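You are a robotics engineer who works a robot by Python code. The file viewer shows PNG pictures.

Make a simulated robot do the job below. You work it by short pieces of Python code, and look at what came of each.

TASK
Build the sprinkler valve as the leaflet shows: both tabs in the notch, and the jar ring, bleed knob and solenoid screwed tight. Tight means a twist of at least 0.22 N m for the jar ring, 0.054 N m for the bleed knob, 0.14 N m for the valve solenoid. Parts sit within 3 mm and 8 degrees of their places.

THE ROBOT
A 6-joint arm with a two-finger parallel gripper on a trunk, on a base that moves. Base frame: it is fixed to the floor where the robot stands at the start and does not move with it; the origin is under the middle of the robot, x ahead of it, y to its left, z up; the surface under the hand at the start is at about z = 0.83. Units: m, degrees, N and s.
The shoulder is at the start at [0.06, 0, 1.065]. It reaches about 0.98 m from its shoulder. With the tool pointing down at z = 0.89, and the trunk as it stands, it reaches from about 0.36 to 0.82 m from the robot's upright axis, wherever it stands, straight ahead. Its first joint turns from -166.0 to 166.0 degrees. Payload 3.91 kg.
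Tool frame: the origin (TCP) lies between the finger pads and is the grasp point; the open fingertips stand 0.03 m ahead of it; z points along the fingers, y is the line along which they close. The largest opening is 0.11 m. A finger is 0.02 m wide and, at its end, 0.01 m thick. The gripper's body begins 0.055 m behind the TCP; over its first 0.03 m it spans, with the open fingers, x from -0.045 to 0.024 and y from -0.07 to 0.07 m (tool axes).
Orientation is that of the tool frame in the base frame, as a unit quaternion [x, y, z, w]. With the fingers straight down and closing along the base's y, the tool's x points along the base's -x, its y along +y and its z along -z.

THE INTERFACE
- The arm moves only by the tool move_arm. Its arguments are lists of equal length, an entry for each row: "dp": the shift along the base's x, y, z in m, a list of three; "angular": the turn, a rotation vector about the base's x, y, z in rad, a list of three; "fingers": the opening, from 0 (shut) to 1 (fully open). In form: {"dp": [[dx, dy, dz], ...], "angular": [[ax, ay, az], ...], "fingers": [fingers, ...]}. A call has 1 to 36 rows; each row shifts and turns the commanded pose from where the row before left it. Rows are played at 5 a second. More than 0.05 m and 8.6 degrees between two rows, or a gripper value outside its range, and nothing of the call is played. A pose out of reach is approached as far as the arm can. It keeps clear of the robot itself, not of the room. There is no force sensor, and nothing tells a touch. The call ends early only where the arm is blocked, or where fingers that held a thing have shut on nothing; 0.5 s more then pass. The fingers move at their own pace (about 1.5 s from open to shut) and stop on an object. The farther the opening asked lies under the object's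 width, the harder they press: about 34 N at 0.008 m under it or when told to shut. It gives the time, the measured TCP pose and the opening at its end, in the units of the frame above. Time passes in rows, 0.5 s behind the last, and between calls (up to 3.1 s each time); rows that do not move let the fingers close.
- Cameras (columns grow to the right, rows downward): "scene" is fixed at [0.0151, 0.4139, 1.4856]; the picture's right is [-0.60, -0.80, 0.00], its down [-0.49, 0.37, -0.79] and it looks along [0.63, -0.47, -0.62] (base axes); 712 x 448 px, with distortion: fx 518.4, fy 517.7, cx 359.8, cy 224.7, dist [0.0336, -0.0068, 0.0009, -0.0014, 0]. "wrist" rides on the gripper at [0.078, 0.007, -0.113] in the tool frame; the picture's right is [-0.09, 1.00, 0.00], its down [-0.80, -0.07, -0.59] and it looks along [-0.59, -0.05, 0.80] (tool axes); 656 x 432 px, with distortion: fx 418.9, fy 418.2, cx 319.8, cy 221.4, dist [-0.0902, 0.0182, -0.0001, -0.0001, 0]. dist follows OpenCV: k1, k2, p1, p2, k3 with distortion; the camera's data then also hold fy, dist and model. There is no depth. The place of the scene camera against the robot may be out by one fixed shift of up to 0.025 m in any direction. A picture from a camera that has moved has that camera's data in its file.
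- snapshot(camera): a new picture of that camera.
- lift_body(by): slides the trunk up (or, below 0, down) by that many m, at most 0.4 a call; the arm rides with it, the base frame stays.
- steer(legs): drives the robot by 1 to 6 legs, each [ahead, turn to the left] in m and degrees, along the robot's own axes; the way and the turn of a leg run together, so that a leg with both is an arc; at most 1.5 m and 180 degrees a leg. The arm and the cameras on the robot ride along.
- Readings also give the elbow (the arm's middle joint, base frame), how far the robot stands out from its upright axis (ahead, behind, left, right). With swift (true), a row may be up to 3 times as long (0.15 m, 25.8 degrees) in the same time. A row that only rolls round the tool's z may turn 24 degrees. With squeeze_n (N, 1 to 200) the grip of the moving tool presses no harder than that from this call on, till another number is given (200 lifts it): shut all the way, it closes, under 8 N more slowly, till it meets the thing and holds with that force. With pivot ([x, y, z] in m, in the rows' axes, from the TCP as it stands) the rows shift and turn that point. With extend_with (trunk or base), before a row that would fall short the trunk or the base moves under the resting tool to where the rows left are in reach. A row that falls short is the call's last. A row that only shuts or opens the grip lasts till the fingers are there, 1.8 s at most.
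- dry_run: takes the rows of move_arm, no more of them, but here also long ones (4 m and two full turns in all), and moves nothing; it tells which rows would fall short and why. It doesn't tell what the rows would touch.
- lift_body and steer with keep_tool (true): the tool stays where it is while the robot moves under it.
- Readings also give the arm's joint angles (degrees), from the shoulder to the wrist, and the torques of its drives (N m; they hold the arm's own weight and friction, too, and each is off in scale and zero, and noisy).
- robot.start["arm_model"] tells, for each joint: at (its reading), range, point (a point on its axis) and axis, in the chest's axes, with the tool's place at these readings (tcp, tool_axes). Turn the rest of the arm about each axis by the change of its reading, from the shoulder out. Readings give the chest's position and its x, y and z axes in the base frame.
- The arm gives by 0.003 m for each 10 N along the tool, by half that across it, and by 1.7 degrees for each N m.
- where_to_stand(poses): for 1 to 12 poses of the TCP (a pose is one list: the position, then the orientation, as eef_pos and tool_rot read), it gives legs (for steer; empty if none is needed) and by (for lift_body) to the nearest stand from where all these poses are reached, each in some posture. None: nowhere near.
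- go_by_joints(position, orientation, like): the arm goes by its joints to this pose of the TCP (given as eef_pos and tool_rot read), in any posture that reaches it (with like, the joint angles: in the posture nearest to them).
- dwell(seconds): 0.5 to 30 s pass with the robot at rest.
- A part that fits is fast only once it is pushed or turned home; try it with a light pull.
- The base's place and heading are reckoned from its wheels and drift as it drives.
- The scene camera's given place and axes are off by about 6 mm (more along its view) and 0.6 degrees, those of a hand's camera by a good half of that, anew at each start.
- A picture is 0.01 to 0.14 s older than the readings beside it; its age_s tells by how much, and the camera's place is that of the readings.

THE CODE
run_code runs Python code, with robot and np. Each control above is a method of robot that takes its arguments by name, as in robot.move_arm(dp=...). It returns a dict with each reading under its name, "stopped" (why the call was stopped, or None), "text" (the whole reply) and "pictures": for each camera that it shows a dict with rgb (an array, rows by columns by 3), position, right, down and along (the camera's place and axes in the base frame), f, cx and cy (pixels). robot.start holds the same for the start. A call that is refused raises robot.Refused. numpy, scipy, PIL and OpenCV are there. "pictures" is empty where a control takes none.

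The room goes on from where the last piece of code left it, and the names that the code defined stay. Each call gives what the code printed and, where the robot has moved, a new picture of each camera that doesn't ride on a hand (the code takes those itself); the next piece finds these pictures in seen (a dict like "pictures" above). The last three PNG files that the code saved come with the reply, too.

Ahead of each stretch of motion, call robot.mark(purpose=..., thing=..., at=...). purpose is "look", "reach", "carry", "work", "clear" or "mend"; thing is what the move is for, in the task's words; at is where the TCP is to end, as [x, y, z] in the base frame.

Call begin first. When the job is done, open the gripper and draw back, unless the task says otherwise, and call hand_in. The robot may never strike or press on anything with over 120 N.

Request:
begin()

```text
The code runs in /workdir/runs/start0.
clock: 0.0
eef_pos: [0.4602, -0.1434, 1.1521]
tool_rot: [-0.001, 1.0, 0.0, 0.0]
width: 0.11
joint angles: [19.7, 4.3, 0.0, 107.6, 0.0, 68.1, -19.7]
joint torques: [-0.8, -10.25, 0.4, -7.61, 0.01, 0.03, 0.05]
elbow: [0.1256, -0.0242, 1.4579]
trunk travel left (down, up): [-0.49, 0.12]
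robot x, y, heading: [0.0002, 0.0032, 0.2]
stands out: [0.511, 0.26, 0.263, 0.263]
chest position: [0.0004, -0.0001, 1.0636]
chest axes: [[1.0, 0.0, -0.0001], [0.0, 1.0, 0.0], [0.0001, 0.0, 1.0]]
at 0 s; pictures: scene
```

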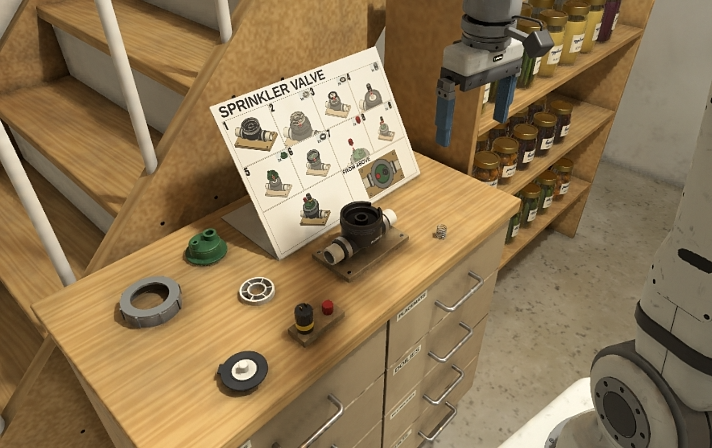

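```python
import numpy as np, cv2, json
from PIL import Image
s=robot.start
print({k:(v if k!='pictures' else list(v.keys())) for k,v in s.items()})
r=robot.snapshot(camera="wrist")
print(r['text'])
p=r['pictures']['wrist']
print({k:v for k,v in p.items() if k!='rgb'})
Image.fromarray(p['rgb']).resize((1312,864),Image.LANCZOS).save('w0.png')
r=robot.snapshot(camera="scene")
ps=r['pictures']['scene']
print({k:v for k,v in ps.items() if k!='rgb'})
Image.fromarray(ps['rgb']).crop((190,30,450,270)).resize((1300,1200),Image.LANCZOS).save('s0.png')
Image.fromarray(ps['rgb']).crop((100,180,470,410)).resize((1480,920),Image.LANCZOS).save('s1.png')
```

```text
{'stopped': None, 'text': 'clock: 0.0\neef_pos: [0.4602, -0.1434, 1.1521]\ntool_rot: [-0.001, 1.0, 0.0, 0.0]\nwidth: 0.11\njoint angles: [19.7, 4.3, 0.0, 107.6, 0.0, 68.1, -19.7]\njoint torques: [-0.8, -10.25, 0.4, -7.61, 0.01, 0.03, 0.05]\nelbow: [0.1256, -0.0242, 1.4579]\ntrunk travel left (down, up): [-0.49, 0.12]\nrobot x, y, heading: [0.0002, 0.0032, 0.2]\nstands out: [0.511, 0.26, 0.263, 0.263]\nchest position: [0.0004, -0.0001, 1.0636]\nchest axes: [[1.0, 0.0, -0.0001], [0.0, 1.0, 0.0], [0.0001, 0.0, 1.0]]', 'clock': 0.0, 'eef_pos': [0.4602, -0.1434, 1.1521], 'tool_rot': [-0.001, 1.0, 0.0, 0.0], 'width': 0.11, 'joint angles': [19.7, 4.3, 0.0, 107.6, 0.0, 68.1, -19.7], 'joint torques': [-0.8, -10.25, 0.4, -7.61, 0.01, 0.03, 0.05], 'elbow': [0.1256, -0.0242, 1.4579], 'trunk travel left (down, up)': [-0.49, 0.12], 'robot x, y, heading': [0.0002, 0.0032, 0.2], 'stands out': [0.511, 0.26, 0.263, 0.263], 'chest position': [0.0004, -0.0001, 1.0636], 'chest axes': [[1.0, 0.0, -0.0001], [0.0, 1.0, 0.0], [0.0001, 0.0, 1.0]], 'pictures': ['scene', 'wrist'], 'arm_model': {'at': [19.75, 4.32, 0.0, 107.6, -0.01, 68.08, -19.74], 'range':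 [[-164.0, 164.0], [-84.0, 118.0], [0.0, 0.0], [2.0, 147.0], [-164.0, 164.0], [-115.0, 115.0], [-172.0, 172.0]], 'point': [[0.0599, 0.0, -0.1598], [0.0599, 0.0, 0.0002], [0.0684, -0.0031, 0.1198], [0.1237, -0.0229, 0.3962], [0.2404, -0.0648, 0.3871], [0.4601, -0.1437, 0.2931], [0.4601, -0.1437, 0.2231]], 'axis': [[0.0001, 0.0, -1.0], [0.3379, 0.9412, 0.0], [0.0, 0.0, 0.0], [0.3379, 0.9412, 0.0], [0.8732, -0.3135, -0.3732], [0.3379, 0.9412, -0.0001], [0.0001, -0.0001, -1.0]], 'slides': [False, False, False, False, False, False, False], 'tcp': [0.4601, -0.1437, 0.0881], 'tool_axes': [[-1.0, 0.0002, -0.0001], [0.0002, 1.0, -0.0001], [0.0001, -0.0001, -1.0]]}}
taken
{'position': array([ 0.3813, -0.1373,  1.2664]), 'right': array([0.0884, 0.9961, 0.0016]), 'down': array([ 0.8   , -0.072 ,  0.5955]), 'along': array([ 0.5934, -0.0514, -0.8033]), 'f': 418.9, 'cx': 319.8, 'cy': 221.4, 'fy': 418.2, 'dist': array([-0.0902,  0.0182, -0.0001, -0.0001,  0.    ]), 'model': 'radial', 'age_s': 0.041}
{'position': array([0.0151, 0.4139, 1.4856]), 'right': array([-0.6019, -0.7986,  0.    ]), 'down': array([-0.4926,  0.3712, -0.7871]), 'along': array([ 0.6286, -0.4737, -0.6168]), 'f': 518.4, 'cx': 359.8, 'cy': 224.7, 'fy': 517.7, 'dist': array([ 0.0336, -0.0068,  0.0009, -0.0014,  0.    ]), 'model': 'radial', 'age_s': 0.044}
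at 0 s; pictures: w0.png, s0.png, s1.png
```

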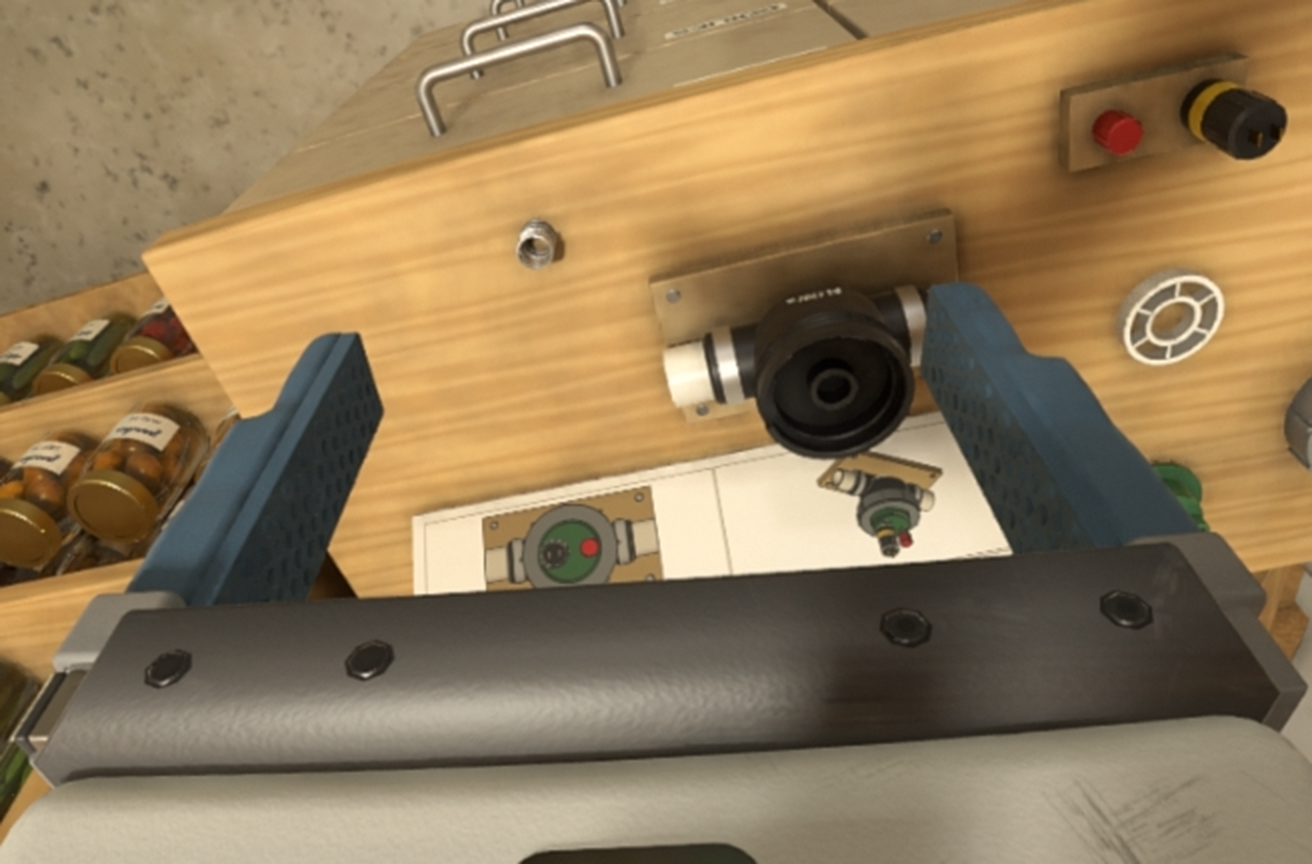

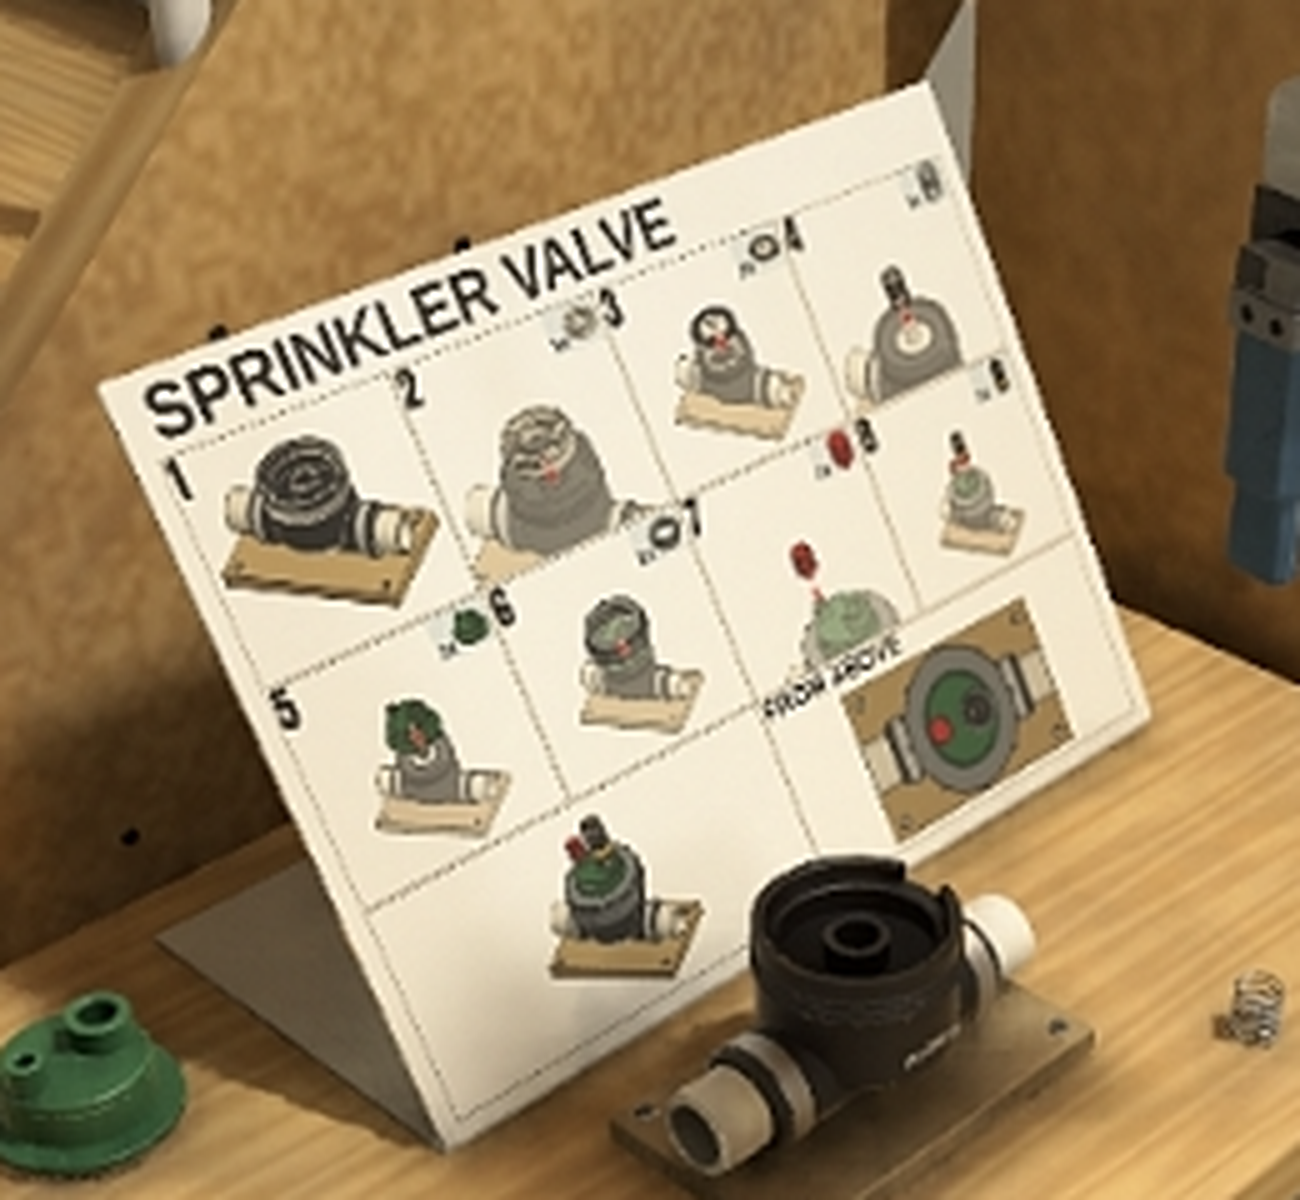

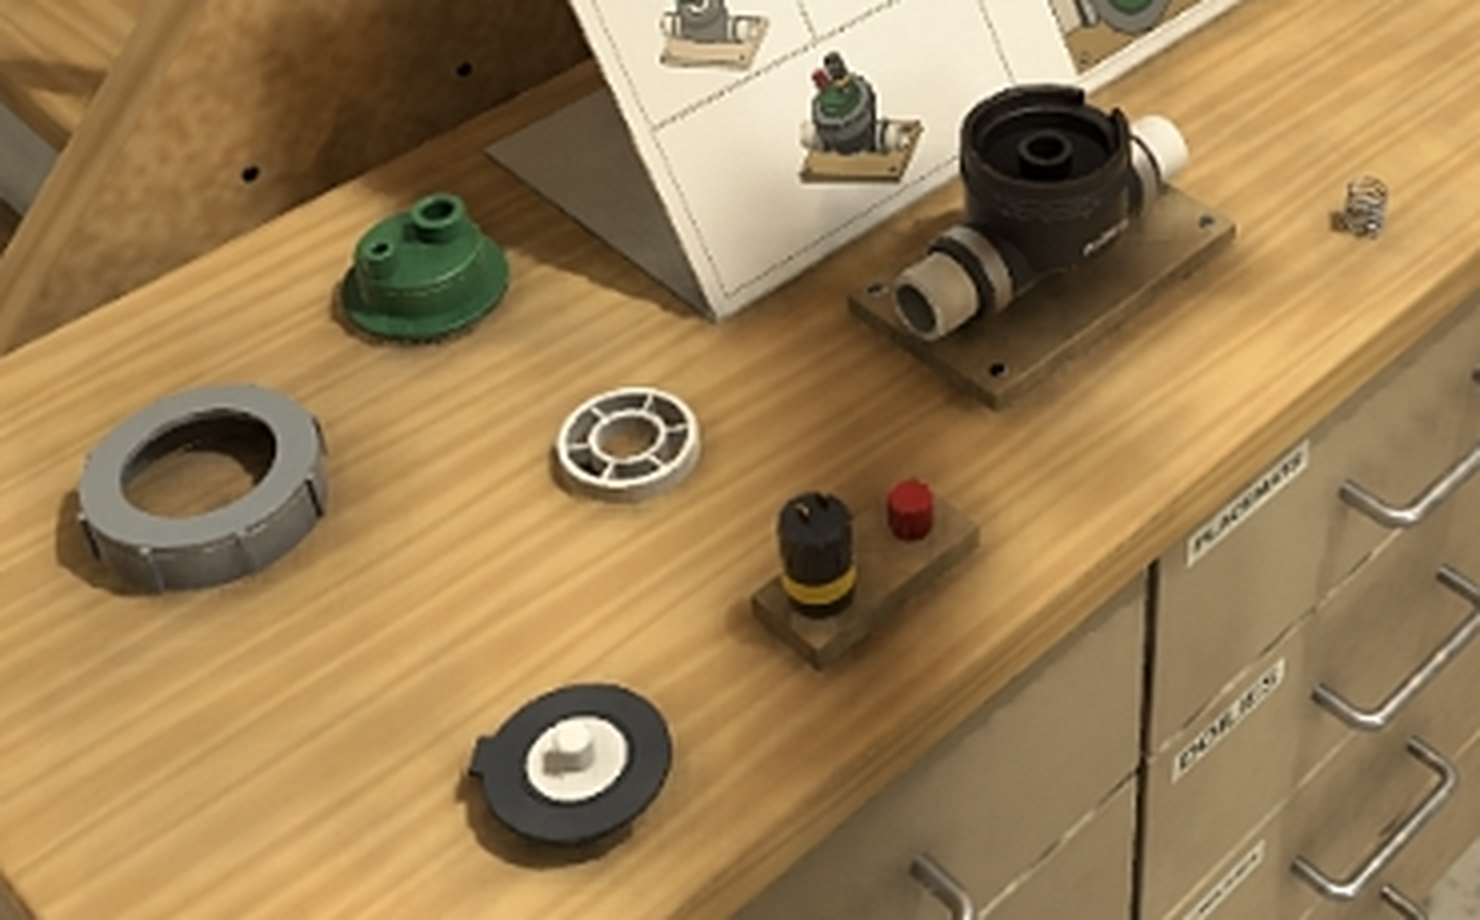

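```python
from scipy.spatial.transform import Rotation as Rot
from scipy.optimize import least_squares
W0=p; S0=ps
def K(p): return np.array([[p['f'],0,p['cx']],[0,p.get('fy',p['f']),p['cy']],[0,0,1.]])
def Rm(p):
    R=np.array([p['right'],p['down'],p['along']]); u,s,v=np.linalg.svd(R); return u@v
def proj(p,X):
    X=np.atleast_2d(np.array(X,float)); c=(X-p['position'])@Rm(p).T
    uv,_=cv2.projectPoints(c.reshape(-1,1,3),np.zeros(3),np.zeros(3),K(p),np.array(p['dist'],float))
    return uv.reshape(-1,2)
def ray(p,uv):
    uv=np.array(uv,float).reshape(-1,1,2)
    n=cv2.undistortPoints(uv,K(p),np.array(p['dist'],float)).reshape(-1,2)
    d=np.c_[n,np.ones(len(n))]@Rm(p); return d/np.linalg.norm(d,axis=1,keepdims=True)
def onz(p,uv,z):
    d=ray(p,uv); t=(z-p['position'][2])/d[:,2]; return np.squeeze(p['position']+d*t[:,None])
def tri(obs):
    A=np.zeros((3,3));b=np.zeros(3)
    for p,uv in obs:
        d=ray(p,uv)[0];M=np.eye(3)-np.outer(d,d);A+=M;b+=M@p['position']
    X=np.linalg.solve(A,b)
    return X,[np.round(proj(p,X)[0]-uv,1) for p,uv in obs]
def crop(p,box,name,sc=8,gamma=1.0,grid=10,marks=None):
    x0,y0,x1,y1=[int(v) for v in box]
    im=p['rgb'] if isinstance(p,dict) else p
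    pad=300
    im=cv2.copyMakeBorder(np.ascontiguousarray(im),pad,pad,pad,pad,cv2.BORDER_CONSTANT)
    a=im[y0+pad:y1+pad,x0+pad:x1+pad].astype(np.float32)/255
    a=cv2.resize(a,None,fx=sc,fy=sc,interpolation=cv2.INTER_CUBIC).clip(0,1)**gamma
    a=np.ascontiguousarray((a*255).astype(np.uint8))
    if grid:
        for x in range(-(-x0//grid)*grid,x1,grid):
            X=int((x-x0+.5)*sc); cv2.line(a,(X,0),(X,8),(0,255,255),1); cv2.putText(a,str(x),(X-12,20),0,0.4,(0,255,255),1)
            for y in range(-(-y0//grid)*grid,y1,grid):
                cv2.circle(a,(X,int((y-y0+.5)*sc)),1,(0,255,255),-1)
        for y in range(-(-y0//grid)*grid,y1,grid):
            Y=int((y-y0+.5)*sc); cv2.putText(a,str(y),(2,Y+4),0,0.4,(0,255,255),1)
    if marks is not None:
        cols=[(255,0,0),(0,255,0),(255,0,255),(255,255,0),(0,128,255),(255,128,0)]
        for i,m in enumerate(marks):
            for u,v in np.atleast_2d(m):
                cv2.circle(a,(int(round((u-x0+.5)*sc)),int(round((v-y0+.5)*sc))),1,cols[i%6],-1)
    Image.fromarray(a).save(name)
np.set_printoptions(precision=4,suppress=True,linewidth=150)
crop(S0,(305,190,455,290),'a.png',9,0.6)
crop(W0,(315,95,485,240),'b.png',8,0.6)
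# rectified leaflet
src=np.float32([[209.5,106],[375,46],[420,173],[278.5,259.5]])
H=cv2.getPerspectiveTransform(src,np.float32([[0,0],[1400,0],[1400,1150],[0,1150]]))
Image.fromarray(cv2.warpPerspective(S0['rgb'],H,(1400,1150),flags=cv2.INTER_CUBIC)).save('c.png')
```

```text
at 0 s; pictures: a.png, b.png, c.png
```

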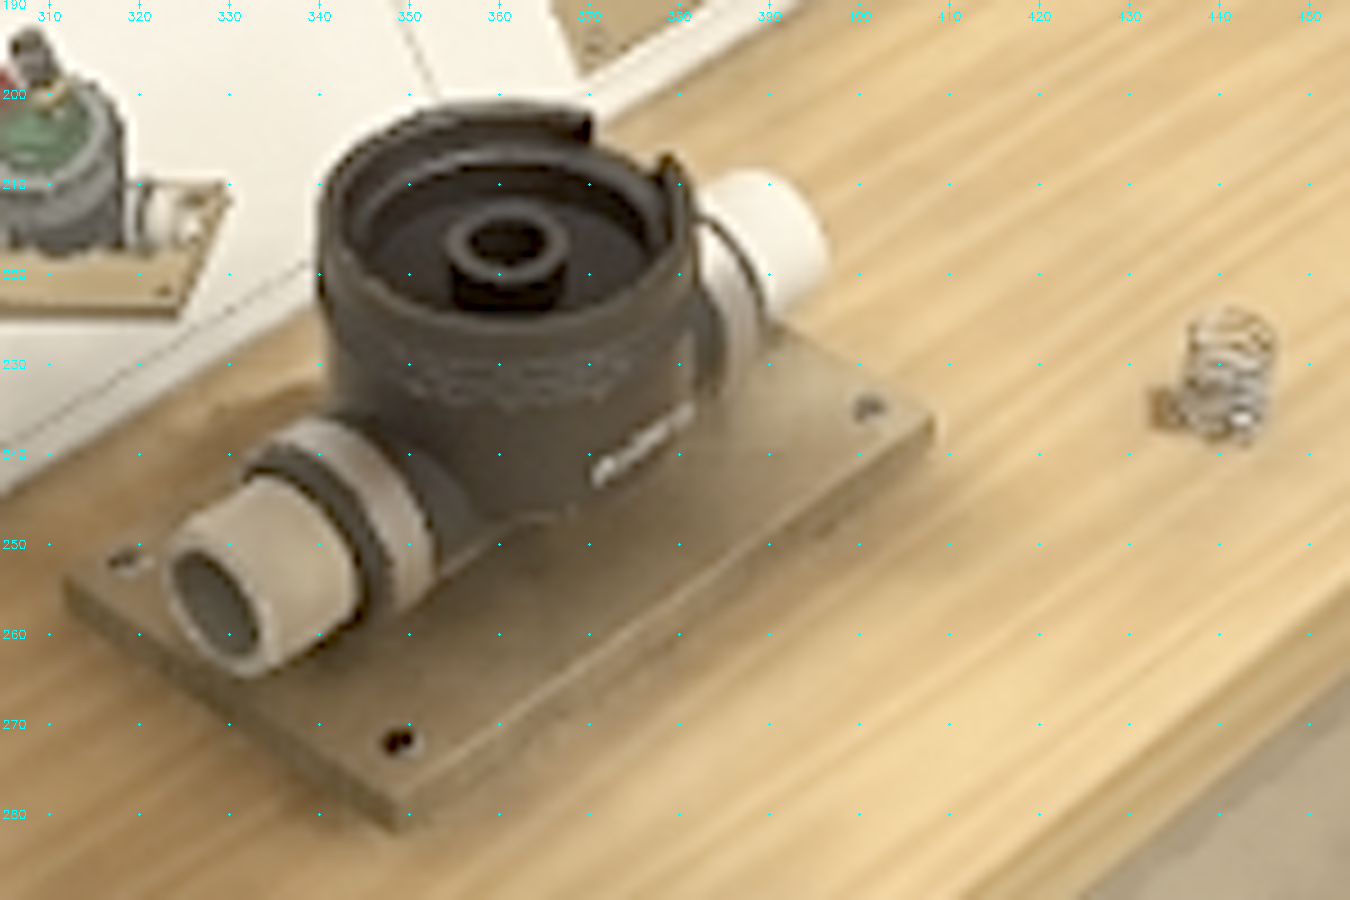

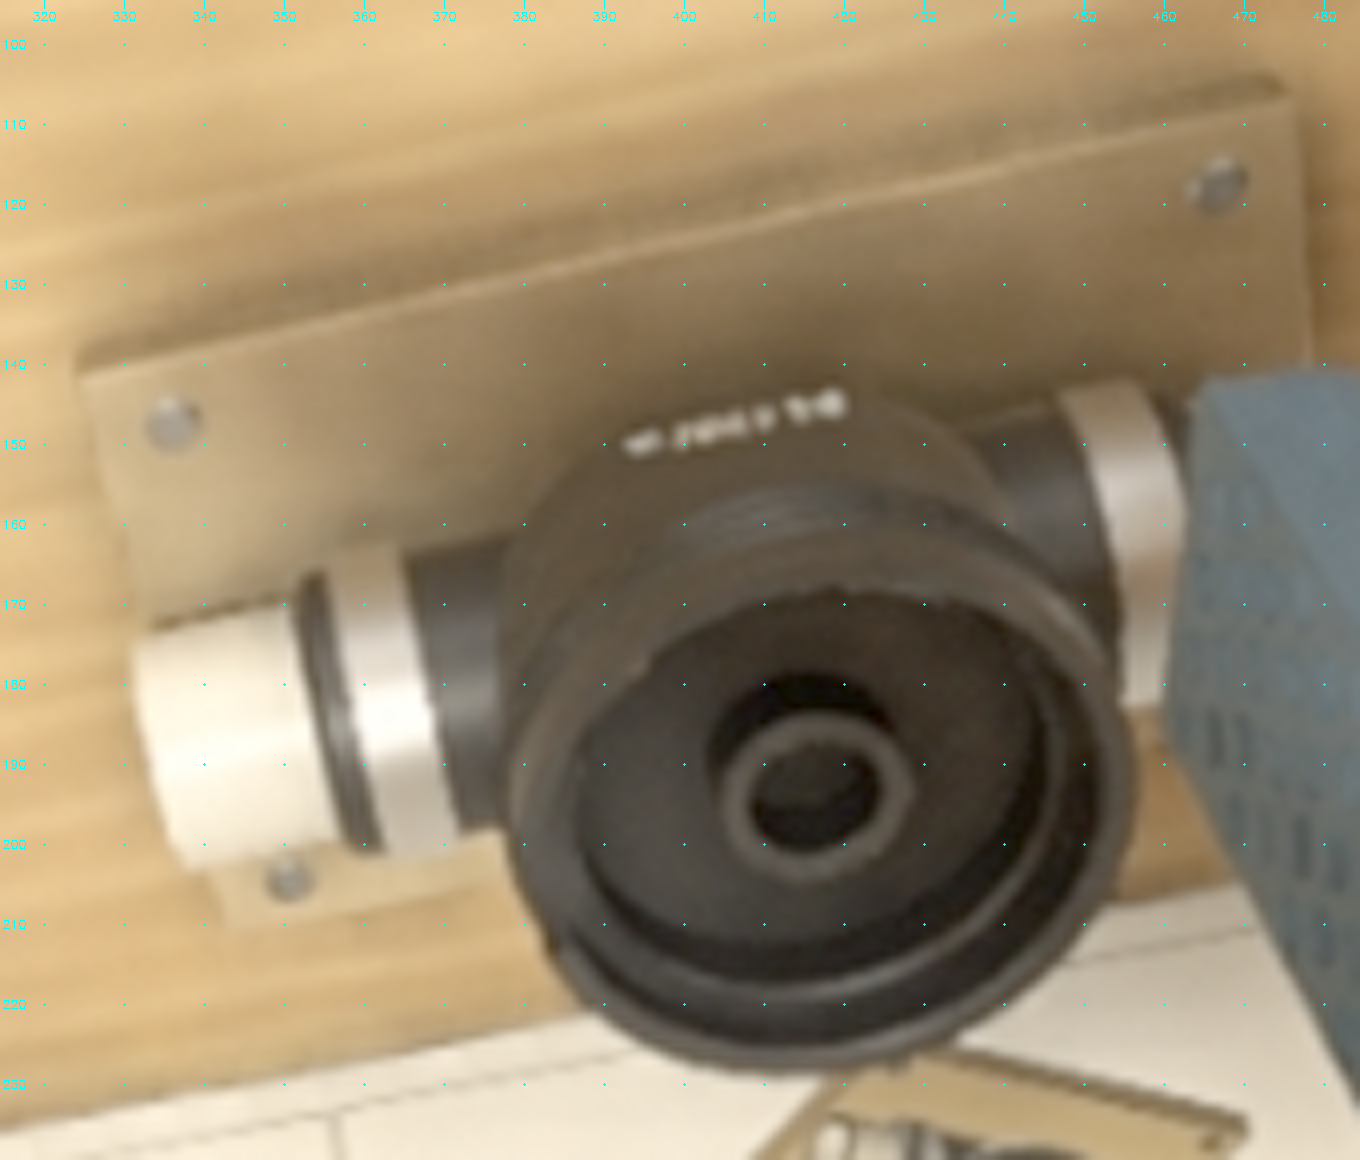

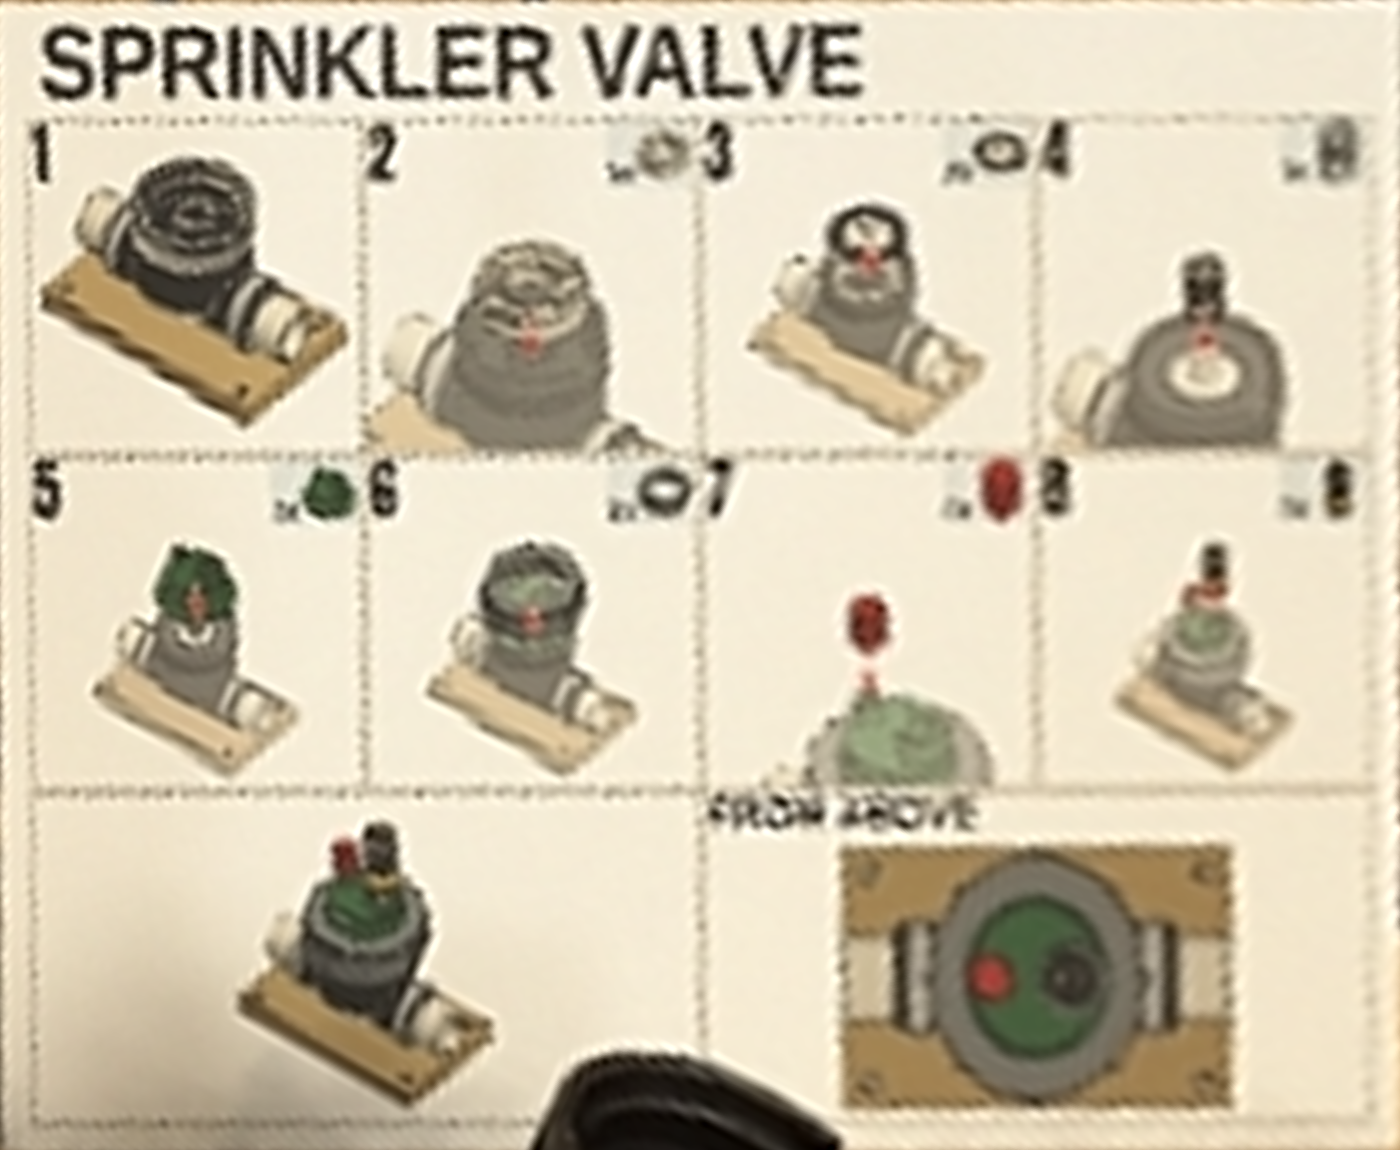

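```python
pairs={'screw FR':((401,235),(336.2,147.5)),'screw FL':((349,272),(466.7,117.8)),'seat':((360.9,216.4),(416.3,194)),
'corner FR':((408.5,236.3),(324.3,141.6)),'corner FL':((348.7,277.8),(476,106.7)),'table corner':((521,198.5),(71,128))}
for k,(a,b) in pairs.items(): print(k,tri([(S0,a),(W0,b)]))
crop(S0,(205,265,355,400),'a.png',8,0.7)
crop(W0,(520,15,656,195),'b.png',7,0.7)
crop(S0,(110,220,240,335),'c.png',10,0.7)
```

```text
screw FR (array([ 0.6034, -0.1358,  0.8296]), [array([1.3, 1. ]), array([1.3, 2.5])])
screw FL (array([0.5779, 0.0114, 0.831 ]), [array([1.3, 1.1]), array([1.1, 2.6])])
seat (array([ 0.6311, -0.0553,  0.8962]), [array([1., 1.]), array([0.9, 2.4])])
corner FR (array([ 0.5963, -0.1492,  0.8248]), [array([1.1, 0.7]), array([1.1, 2. ])])
corner FL (array([0.5659, 0.0206, 0.8308]), [array([1.4, 1.2]), array([1.2, 2.8])])
table corner (array([ 0.5512, -0.4423,  0.8201]), [array([1.4, 0.1]), array([2.4, 1.7])])
at 0 s; pictures: a.png, b.png, c.png
```

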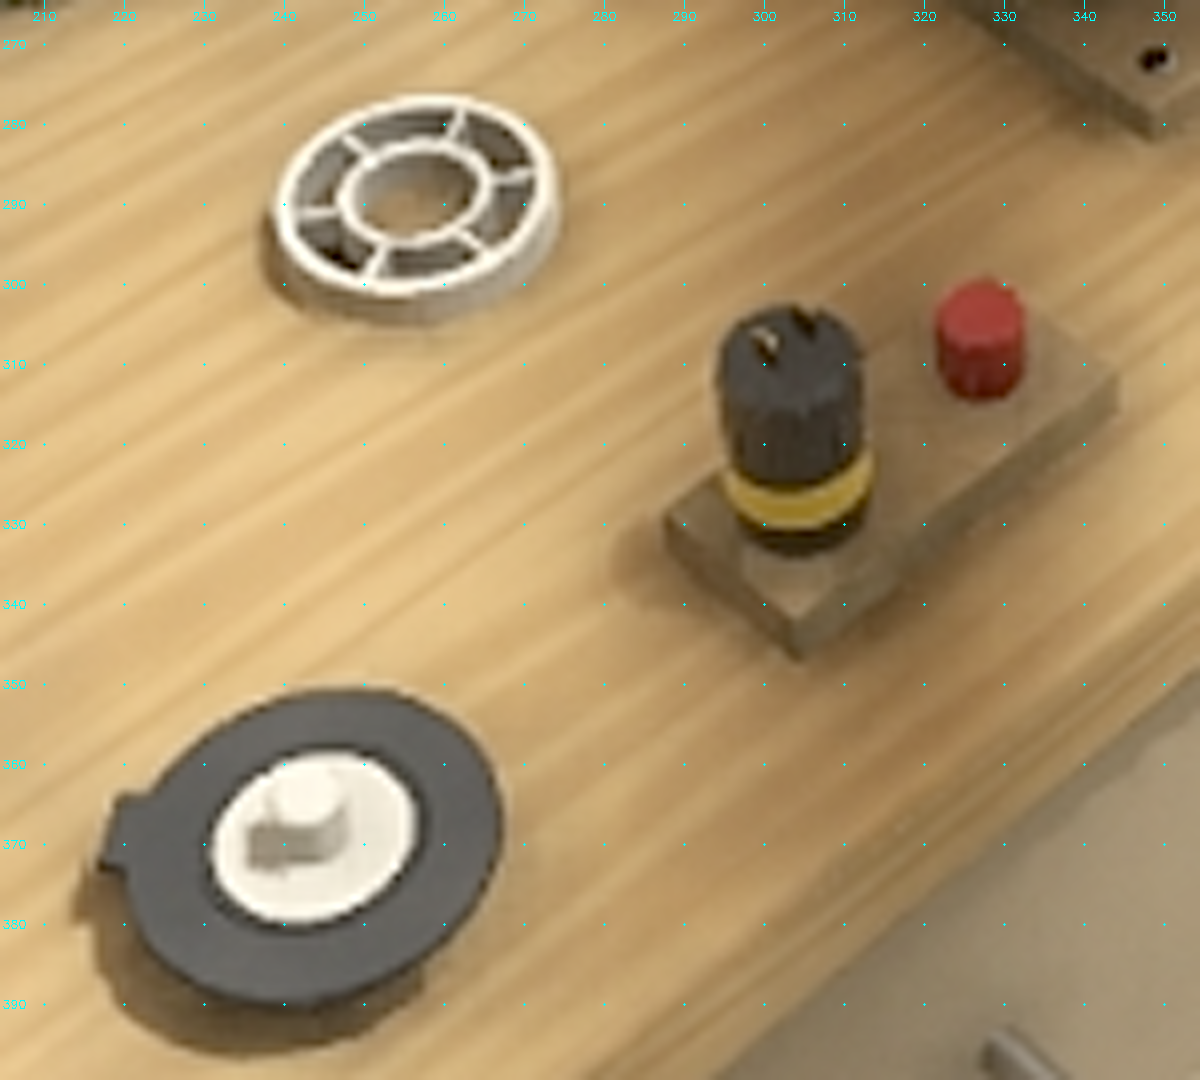

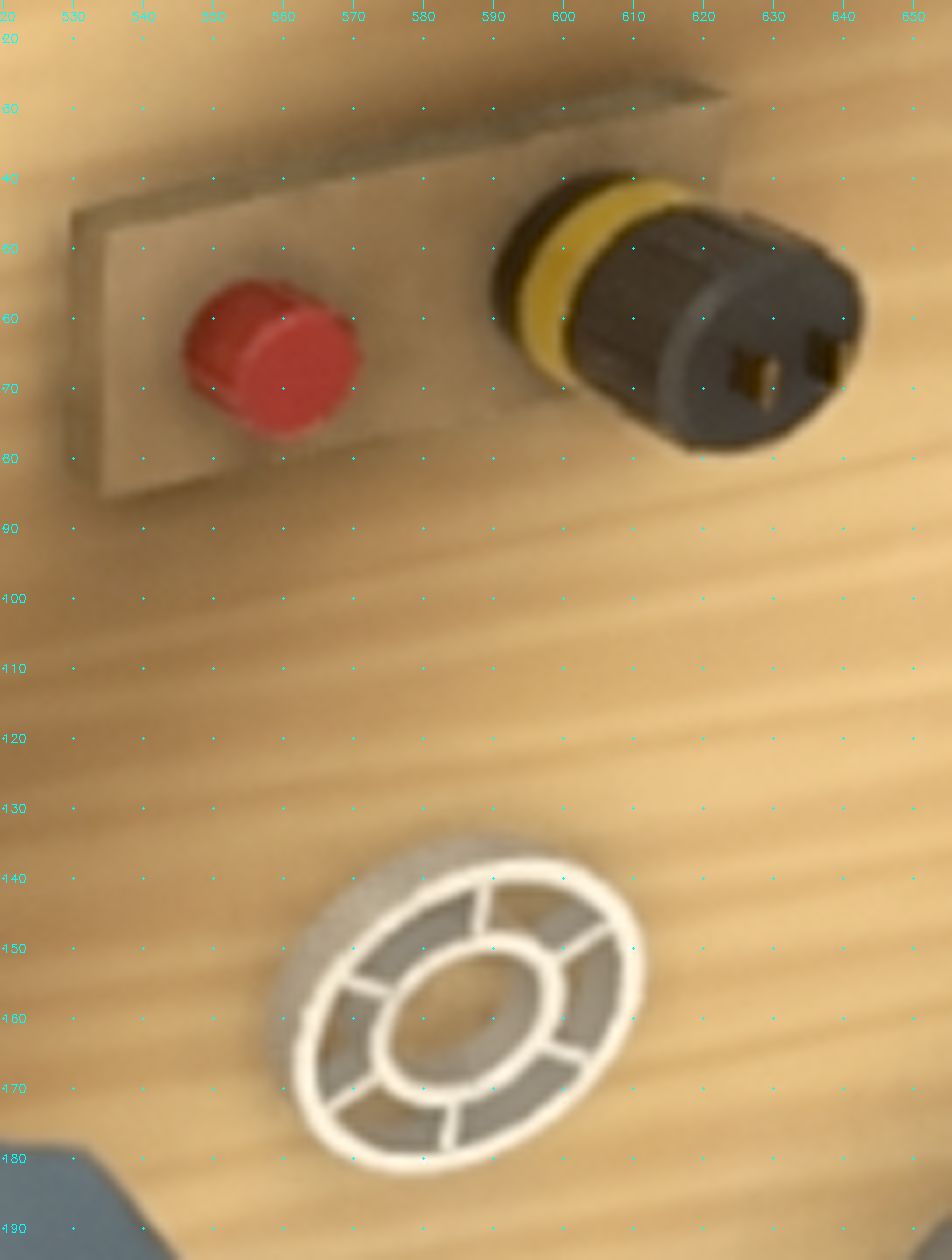

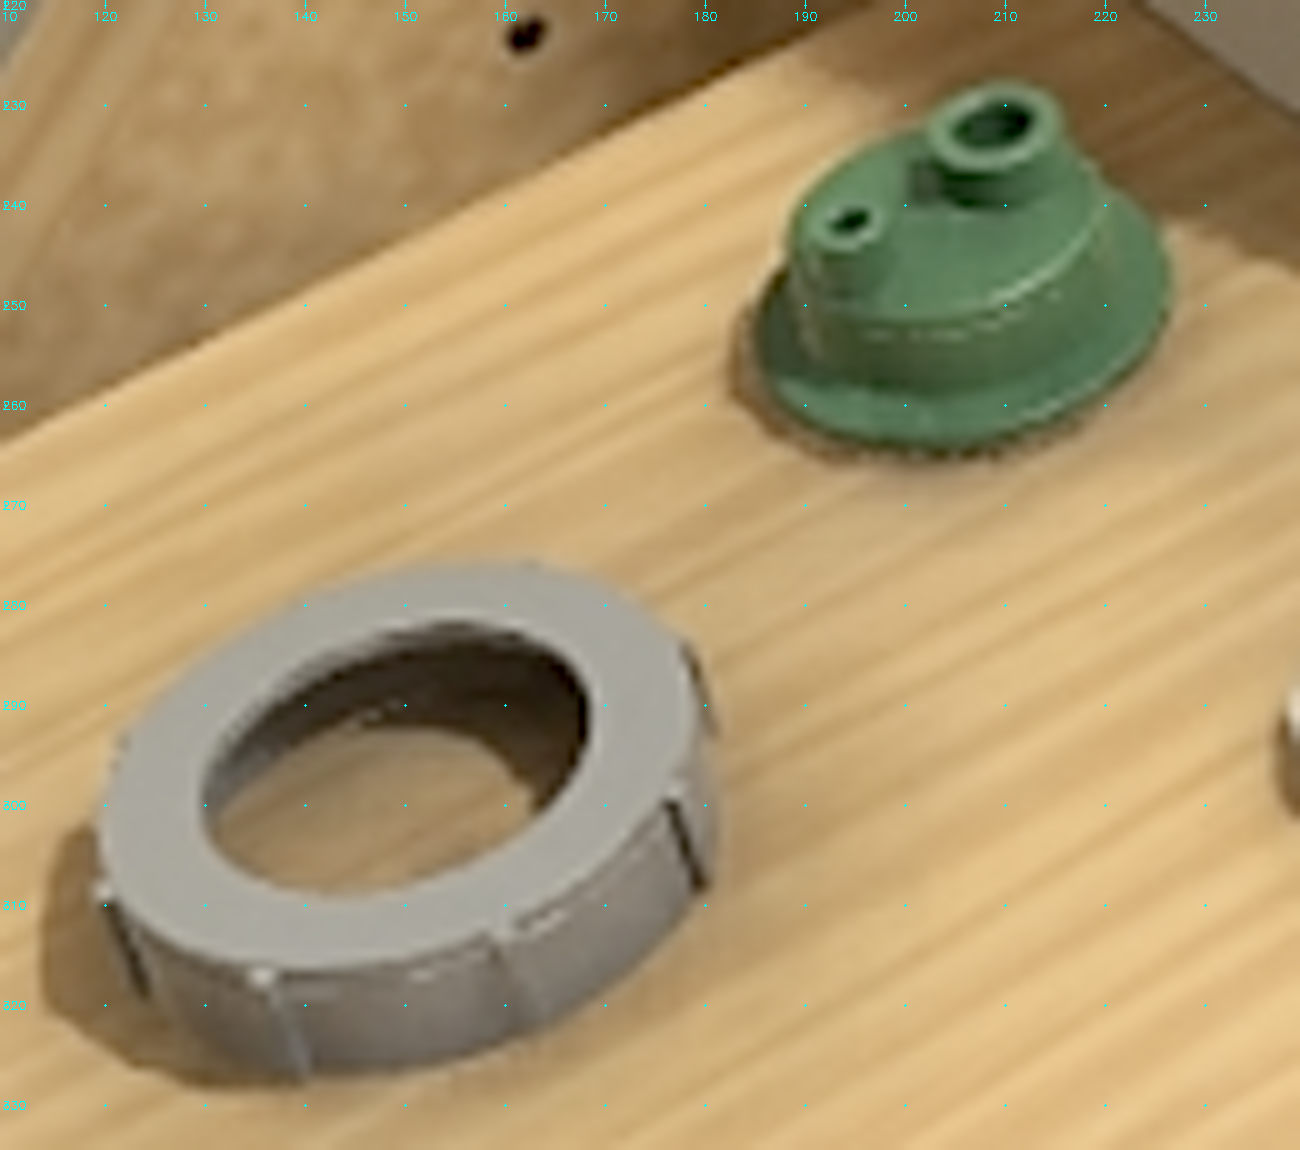

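```python
pairs.update({'white':((256.3,288.7),(586.3,159.7)),'knob':((327,303.7),(562,67.8)),'sol':((303.2,309),(628.3,64.7)),
'holder1':((344,311.5),(534.8,47.7)),'holder2':((303.8,341.5),(624,28.3))})
for k,(a,b) in pairs.items(): print(k,tri([(S0,a),(W0,b)]))
zt=0.821
for k,uv,z in [('dia',(243.7,369.5),zt+.012),('ring',(149.3,295.5),zt+.025),('bon',(205.5,250),zt+.005),('spring',(440,236),zt),('leafBL',(278.5,259.5),zt),('leafBR',(420,173),zt)]:
    print(k,onz(S0,uv,z))
# leaflet top corners
BL=onz(S0,(278.5,259.5),zt);BR=onz(S0,(420,173),zt);e=(BL-BR)/np.linalg.norm(BL-BR)
for B,uv in[(BL,(209.5,106)),(BR,(375,46))]:
    d=ray(S0,uv)[0];t=((B-S0['position'])@e)/(d@e);print('top',S0['position']+t*d)
def toolpts(r,pts): return np.array(r['eef_pos'])+Rot.from_quat(r['tool_rot']).apply(pts)
fp=np.array([[x,sy*y,0.03] for sy in(-1,1) for x in(-.01,.01) for y in(.055,.065)])
crop(S0,(425,60,525,155),'a.png',10,0.7,marks=[proj(S0,toolpts(s,fp))])
crop(W0,(110,130,230,230),'b.png',8,0.7,marks=[proj(W0,toolpts(s,fp))])
crop(W0,(430,110,550,210),'c.png',8,0.7,marks=[proj(W0,toolpts(s,fp))])
print(proj(S0,toolpts(s,fp)));print(proj(W0,toolpts(s,fp)))
print(r.keys())
```

```text
screw FR (array([ 0.6034, -0.1358,  0.8296]), [array([1.3, 1. ]), array([1.3, 2.5])])
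screw FL (array([0.5779, 0.0114, 0.831 ]), [array([1.3, 1.1]), array([1.1, 2.6])])
seat (array([ 0.6311, -0.0553,  0.8962]), [array([1., 1.]), array([0.9, 2.4])])
corner FR (array([ 0.5963, -0.1492,  0.8248]), [array([1.1, 0.7]), array([1.1, 2. ])])
corner FL (array([0.5659, 0.0206, 0.8308]), [array([1.4, 1.2]), array([1.2, 2.8])])
table corner (array([ 0.5512, -0.4423,  0.8201]), [array([1.4, 0.1]), array([2.4, 1.7])])
white (array([0.643 , 0.1667, 0.8299]), [array([1.1, 1.2]), array([0.8, 2.2])])
knob (array([0.5215, 0.0974, 0.8506]), [array([1.4, 1.2]), array([1.2, 2.7])])
sol (array([0.5125, 0.1474, 0.8782]), [array([1.3, 1.2]), array([1.1, 2.7])])
holder1 (array([0.5053, 0.0747, 0.8309]), [array([1.4, 1.1]), array([1.2, 2.7])])
holder2 (array([0.4899, 0.1635, 0.8338]), [array([1.5, 1.2]), array([1.2, 2.9])])
dia [0.5036 0.2634 0.833 ]
ring [0.726  0.3241 0.846 ]
bon [0.8035 0.1934 0.826 ]
spring [ 0.5652 -0.2037  0.821 ]
leafBL [0.6997 0.0925 0.821 ]
leafBR [ 0.7657 -0.3314  0.821 ]
top [0.8468 0.1154 1.0881]
top [ 0.9164 -0.3079  1.0861]
[[499.3334 117.483 ]
 [503.6762 115.7015]
 [509.5437 122.2386]
 [513.8976 120.4001]
 [448.0521 138.5035]
 [443.0434 140.555 ]
 [458.0789 143.9579]
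 [453.0471 146.0801]]
[[191.2578 196.4747]
 [168.1576 198.3941]
 [177.5931 153.4431]
 [153.0215 155.8021]
 [460.3174 175.5202]
 [485.0155 173.7256]
 [465.6772 129.4675]
 [492.1215 127.6049]]
dict_keys(['stopped', 'text', 'taken', 'pictures'])
at 0 s; pictures: a.png, b.png, c.png
```

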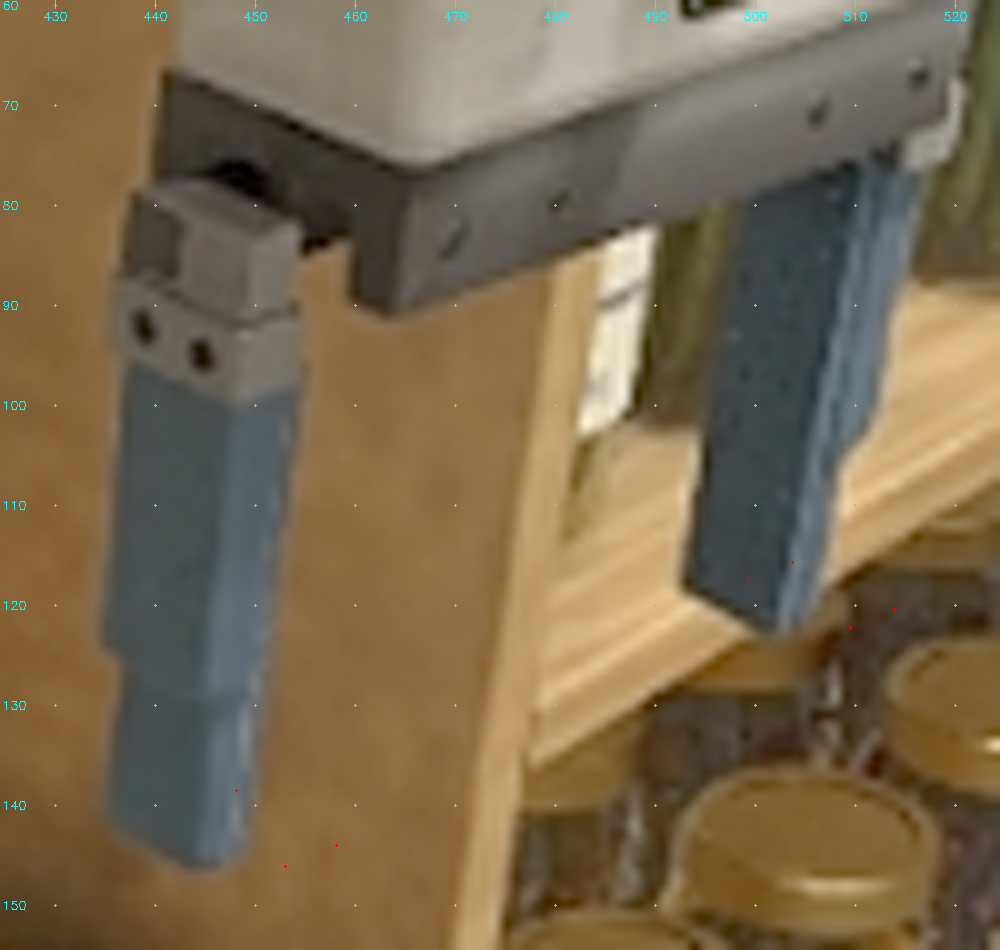

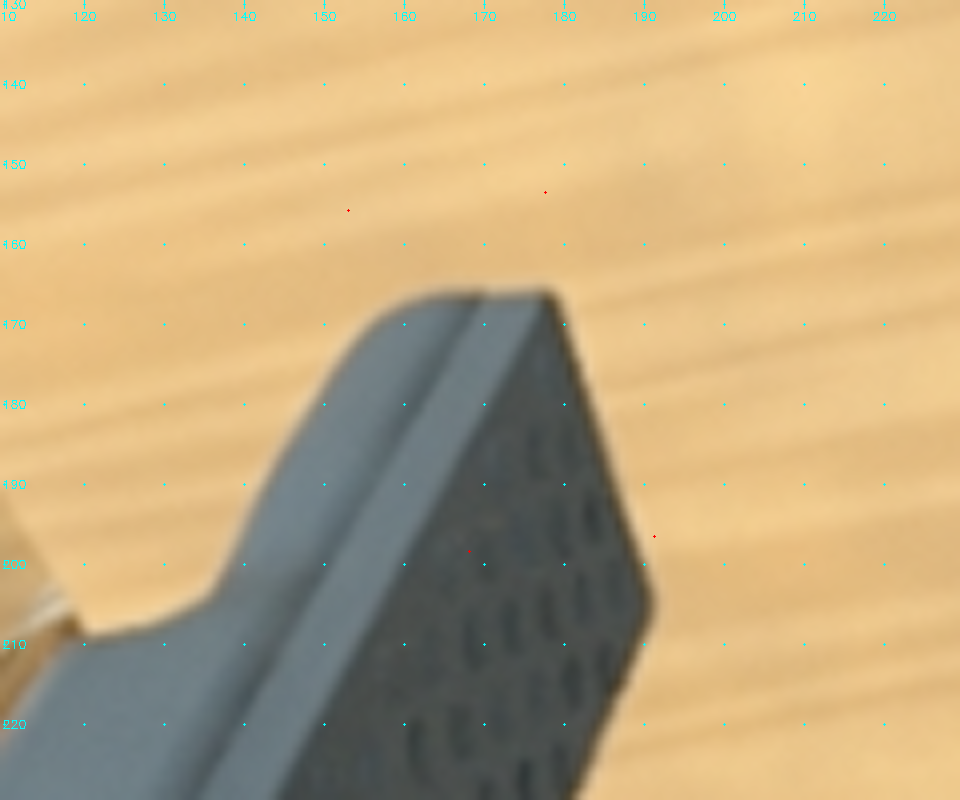

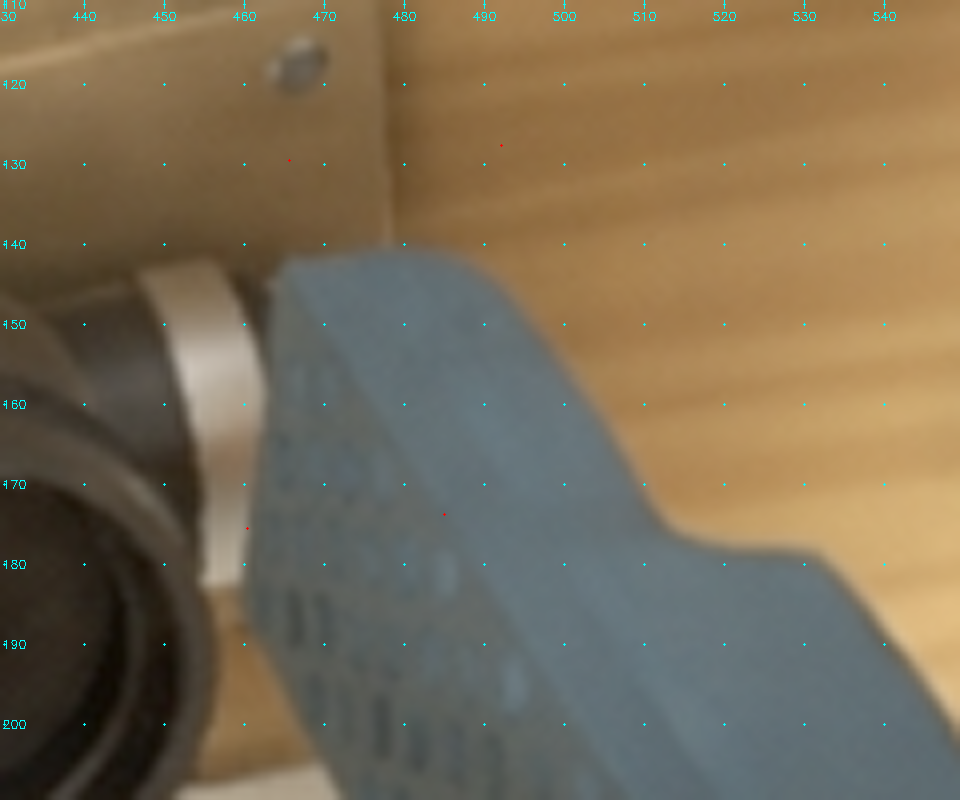

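```python
R0=Rot.from_quat([0,1,0,0])
cmd={'p':np.array(s['eef_pos']),'yaw':0.0,'f':1.0}
last=s
def yaw_of(r):
    M=(Rot.from_quat(r['tool_rot'])*R0.inv()).as_matrix(); return np.degrees(np.arctan2(M[1,0],M[0,0]))
def tilt_of(r):
    z=Rot.from_quat(r['tool_rot']).apply([0,0,1]); return np.degrees(z[:2])
def show(r):
    print('t',r['clock'],'pos',r['eef_pos'],'err mm',np.round((np.array(r['eef_pos'])-cmd['p'])*1e3,1),'yaw %.2f (cmd %.2f)'%(yaw_of(r),cmd['yaw']),'tilt',np.round(tilt_of(r),2),'w',r['width'],'stopped',r['stopped'])
    print('   q',r['joint angles'],'tau',r['joint torques'])
def play(P,Y,F,quiet=False,**kw):
    global last
    P=np.array(P,float);Y=np.array(Y,float)
    dp=np.diff(np.vstack([cmd['p'],P]),axis=0);dy=np.diff(np.r_[cmd['yaw'],Y])
    r=robot.move_arm(dp=dp.tolist(),angular=[[0,0,float(np.radians(a))] for a in dy],fingers=[float(np.clip(f,0,1)) for f in F],**kw)
    cmd['p']=P[-1].copy();cmd['yaw']=float(Y[-1]);cmd['f']=float(F[-1]);last=r
    if not quiet or r['stopped']: show(r)
    return r
def ease(n):
    # trapezoid speed profile over n rows
    v=np.minimum(np.minimum(np.arange(1,n+1),np.arange(n,0,-1))/2.5,1.0); return np.cumsum(v)/v.sum()
def seg(p0,y0,p1,y1,v=0.04,w=8.0):
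    L=np.linalg.norm(np.array(p1)-p0);A=abs(y1-y0);n=1
    while True:
        e=ease(n);m=np.diff(np.r_[0,e]).max()
        if L*m<=v and A*m<=w: break
        n+=1
    return p0+np.outer(e,np.array(p1)-p0),y0+e*(y1-y0)
def go(p=None,yaw=None,wd=None,v=0.04,w=8.0,**kw):
    p=cmd['p'] if p is None else np.array(p,float);yaw=cmd['yaw'] if yaw is None else yaw
    P,Y=seg(cmd['p'],cmd['yaw'],p,yaw,v,w);f=cmd['f'] if wd is None else wd/0.11
    return play(P,Y,[f]*len(P),**kw)
def grip(wd,**kw): return play([cmd['p']],[cmd['yaw']],[wd/0.11],**kw)
V={'W0':dict(W0,pose=(np.array(s['eef_pos']),np.array(s['tool_rot'])),cam='w',width=s['width']),'S0':dict(S0,cam='s',pose=(np.array(s['eef_pos']),np.array(s['tool_rot'])),width=s['width'])}
def snap(n,save=True):
    for c,k in(('wrist','W'),('scene','S')):
        q=robot.snapshot(camera=c)['pictures'][c]
        V[k+str(n)]=dict(q,pose=(np.array(last['eef_pos']),np.array(last['tool_rot'])),cam=c[0],width=last['width'])
    if save: Image.fromarray(V['W'+str(n)]['rgb']).resize((1312,864),Image.BICUBIC).save('w.png')
robot.mark(purpose="reach",thing="white support ring",at=[0.64,0.165,0.858])
go([0.575,-0.01,1.02],wd=0.085)
snap(1)
print(last['pictures'].keys())
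```

```text
t 2.1 pos [0.5761, -0.0103, 1.0217] err mm [ 1.1 -0.3  1.7] yaw 0.11 (cmd 0.00) tilt [0. 0.] w 0.0851 stopped None
   q [1.2, 23.8, 0.0, 102.7, -0.1, 53.5, -1.1] tau [-0.46, -16.23, 0.25, -6.76, 0.09, -0.01, 0.0]
dict_keys([])
at 2 s; pictures: scene, w.png
```

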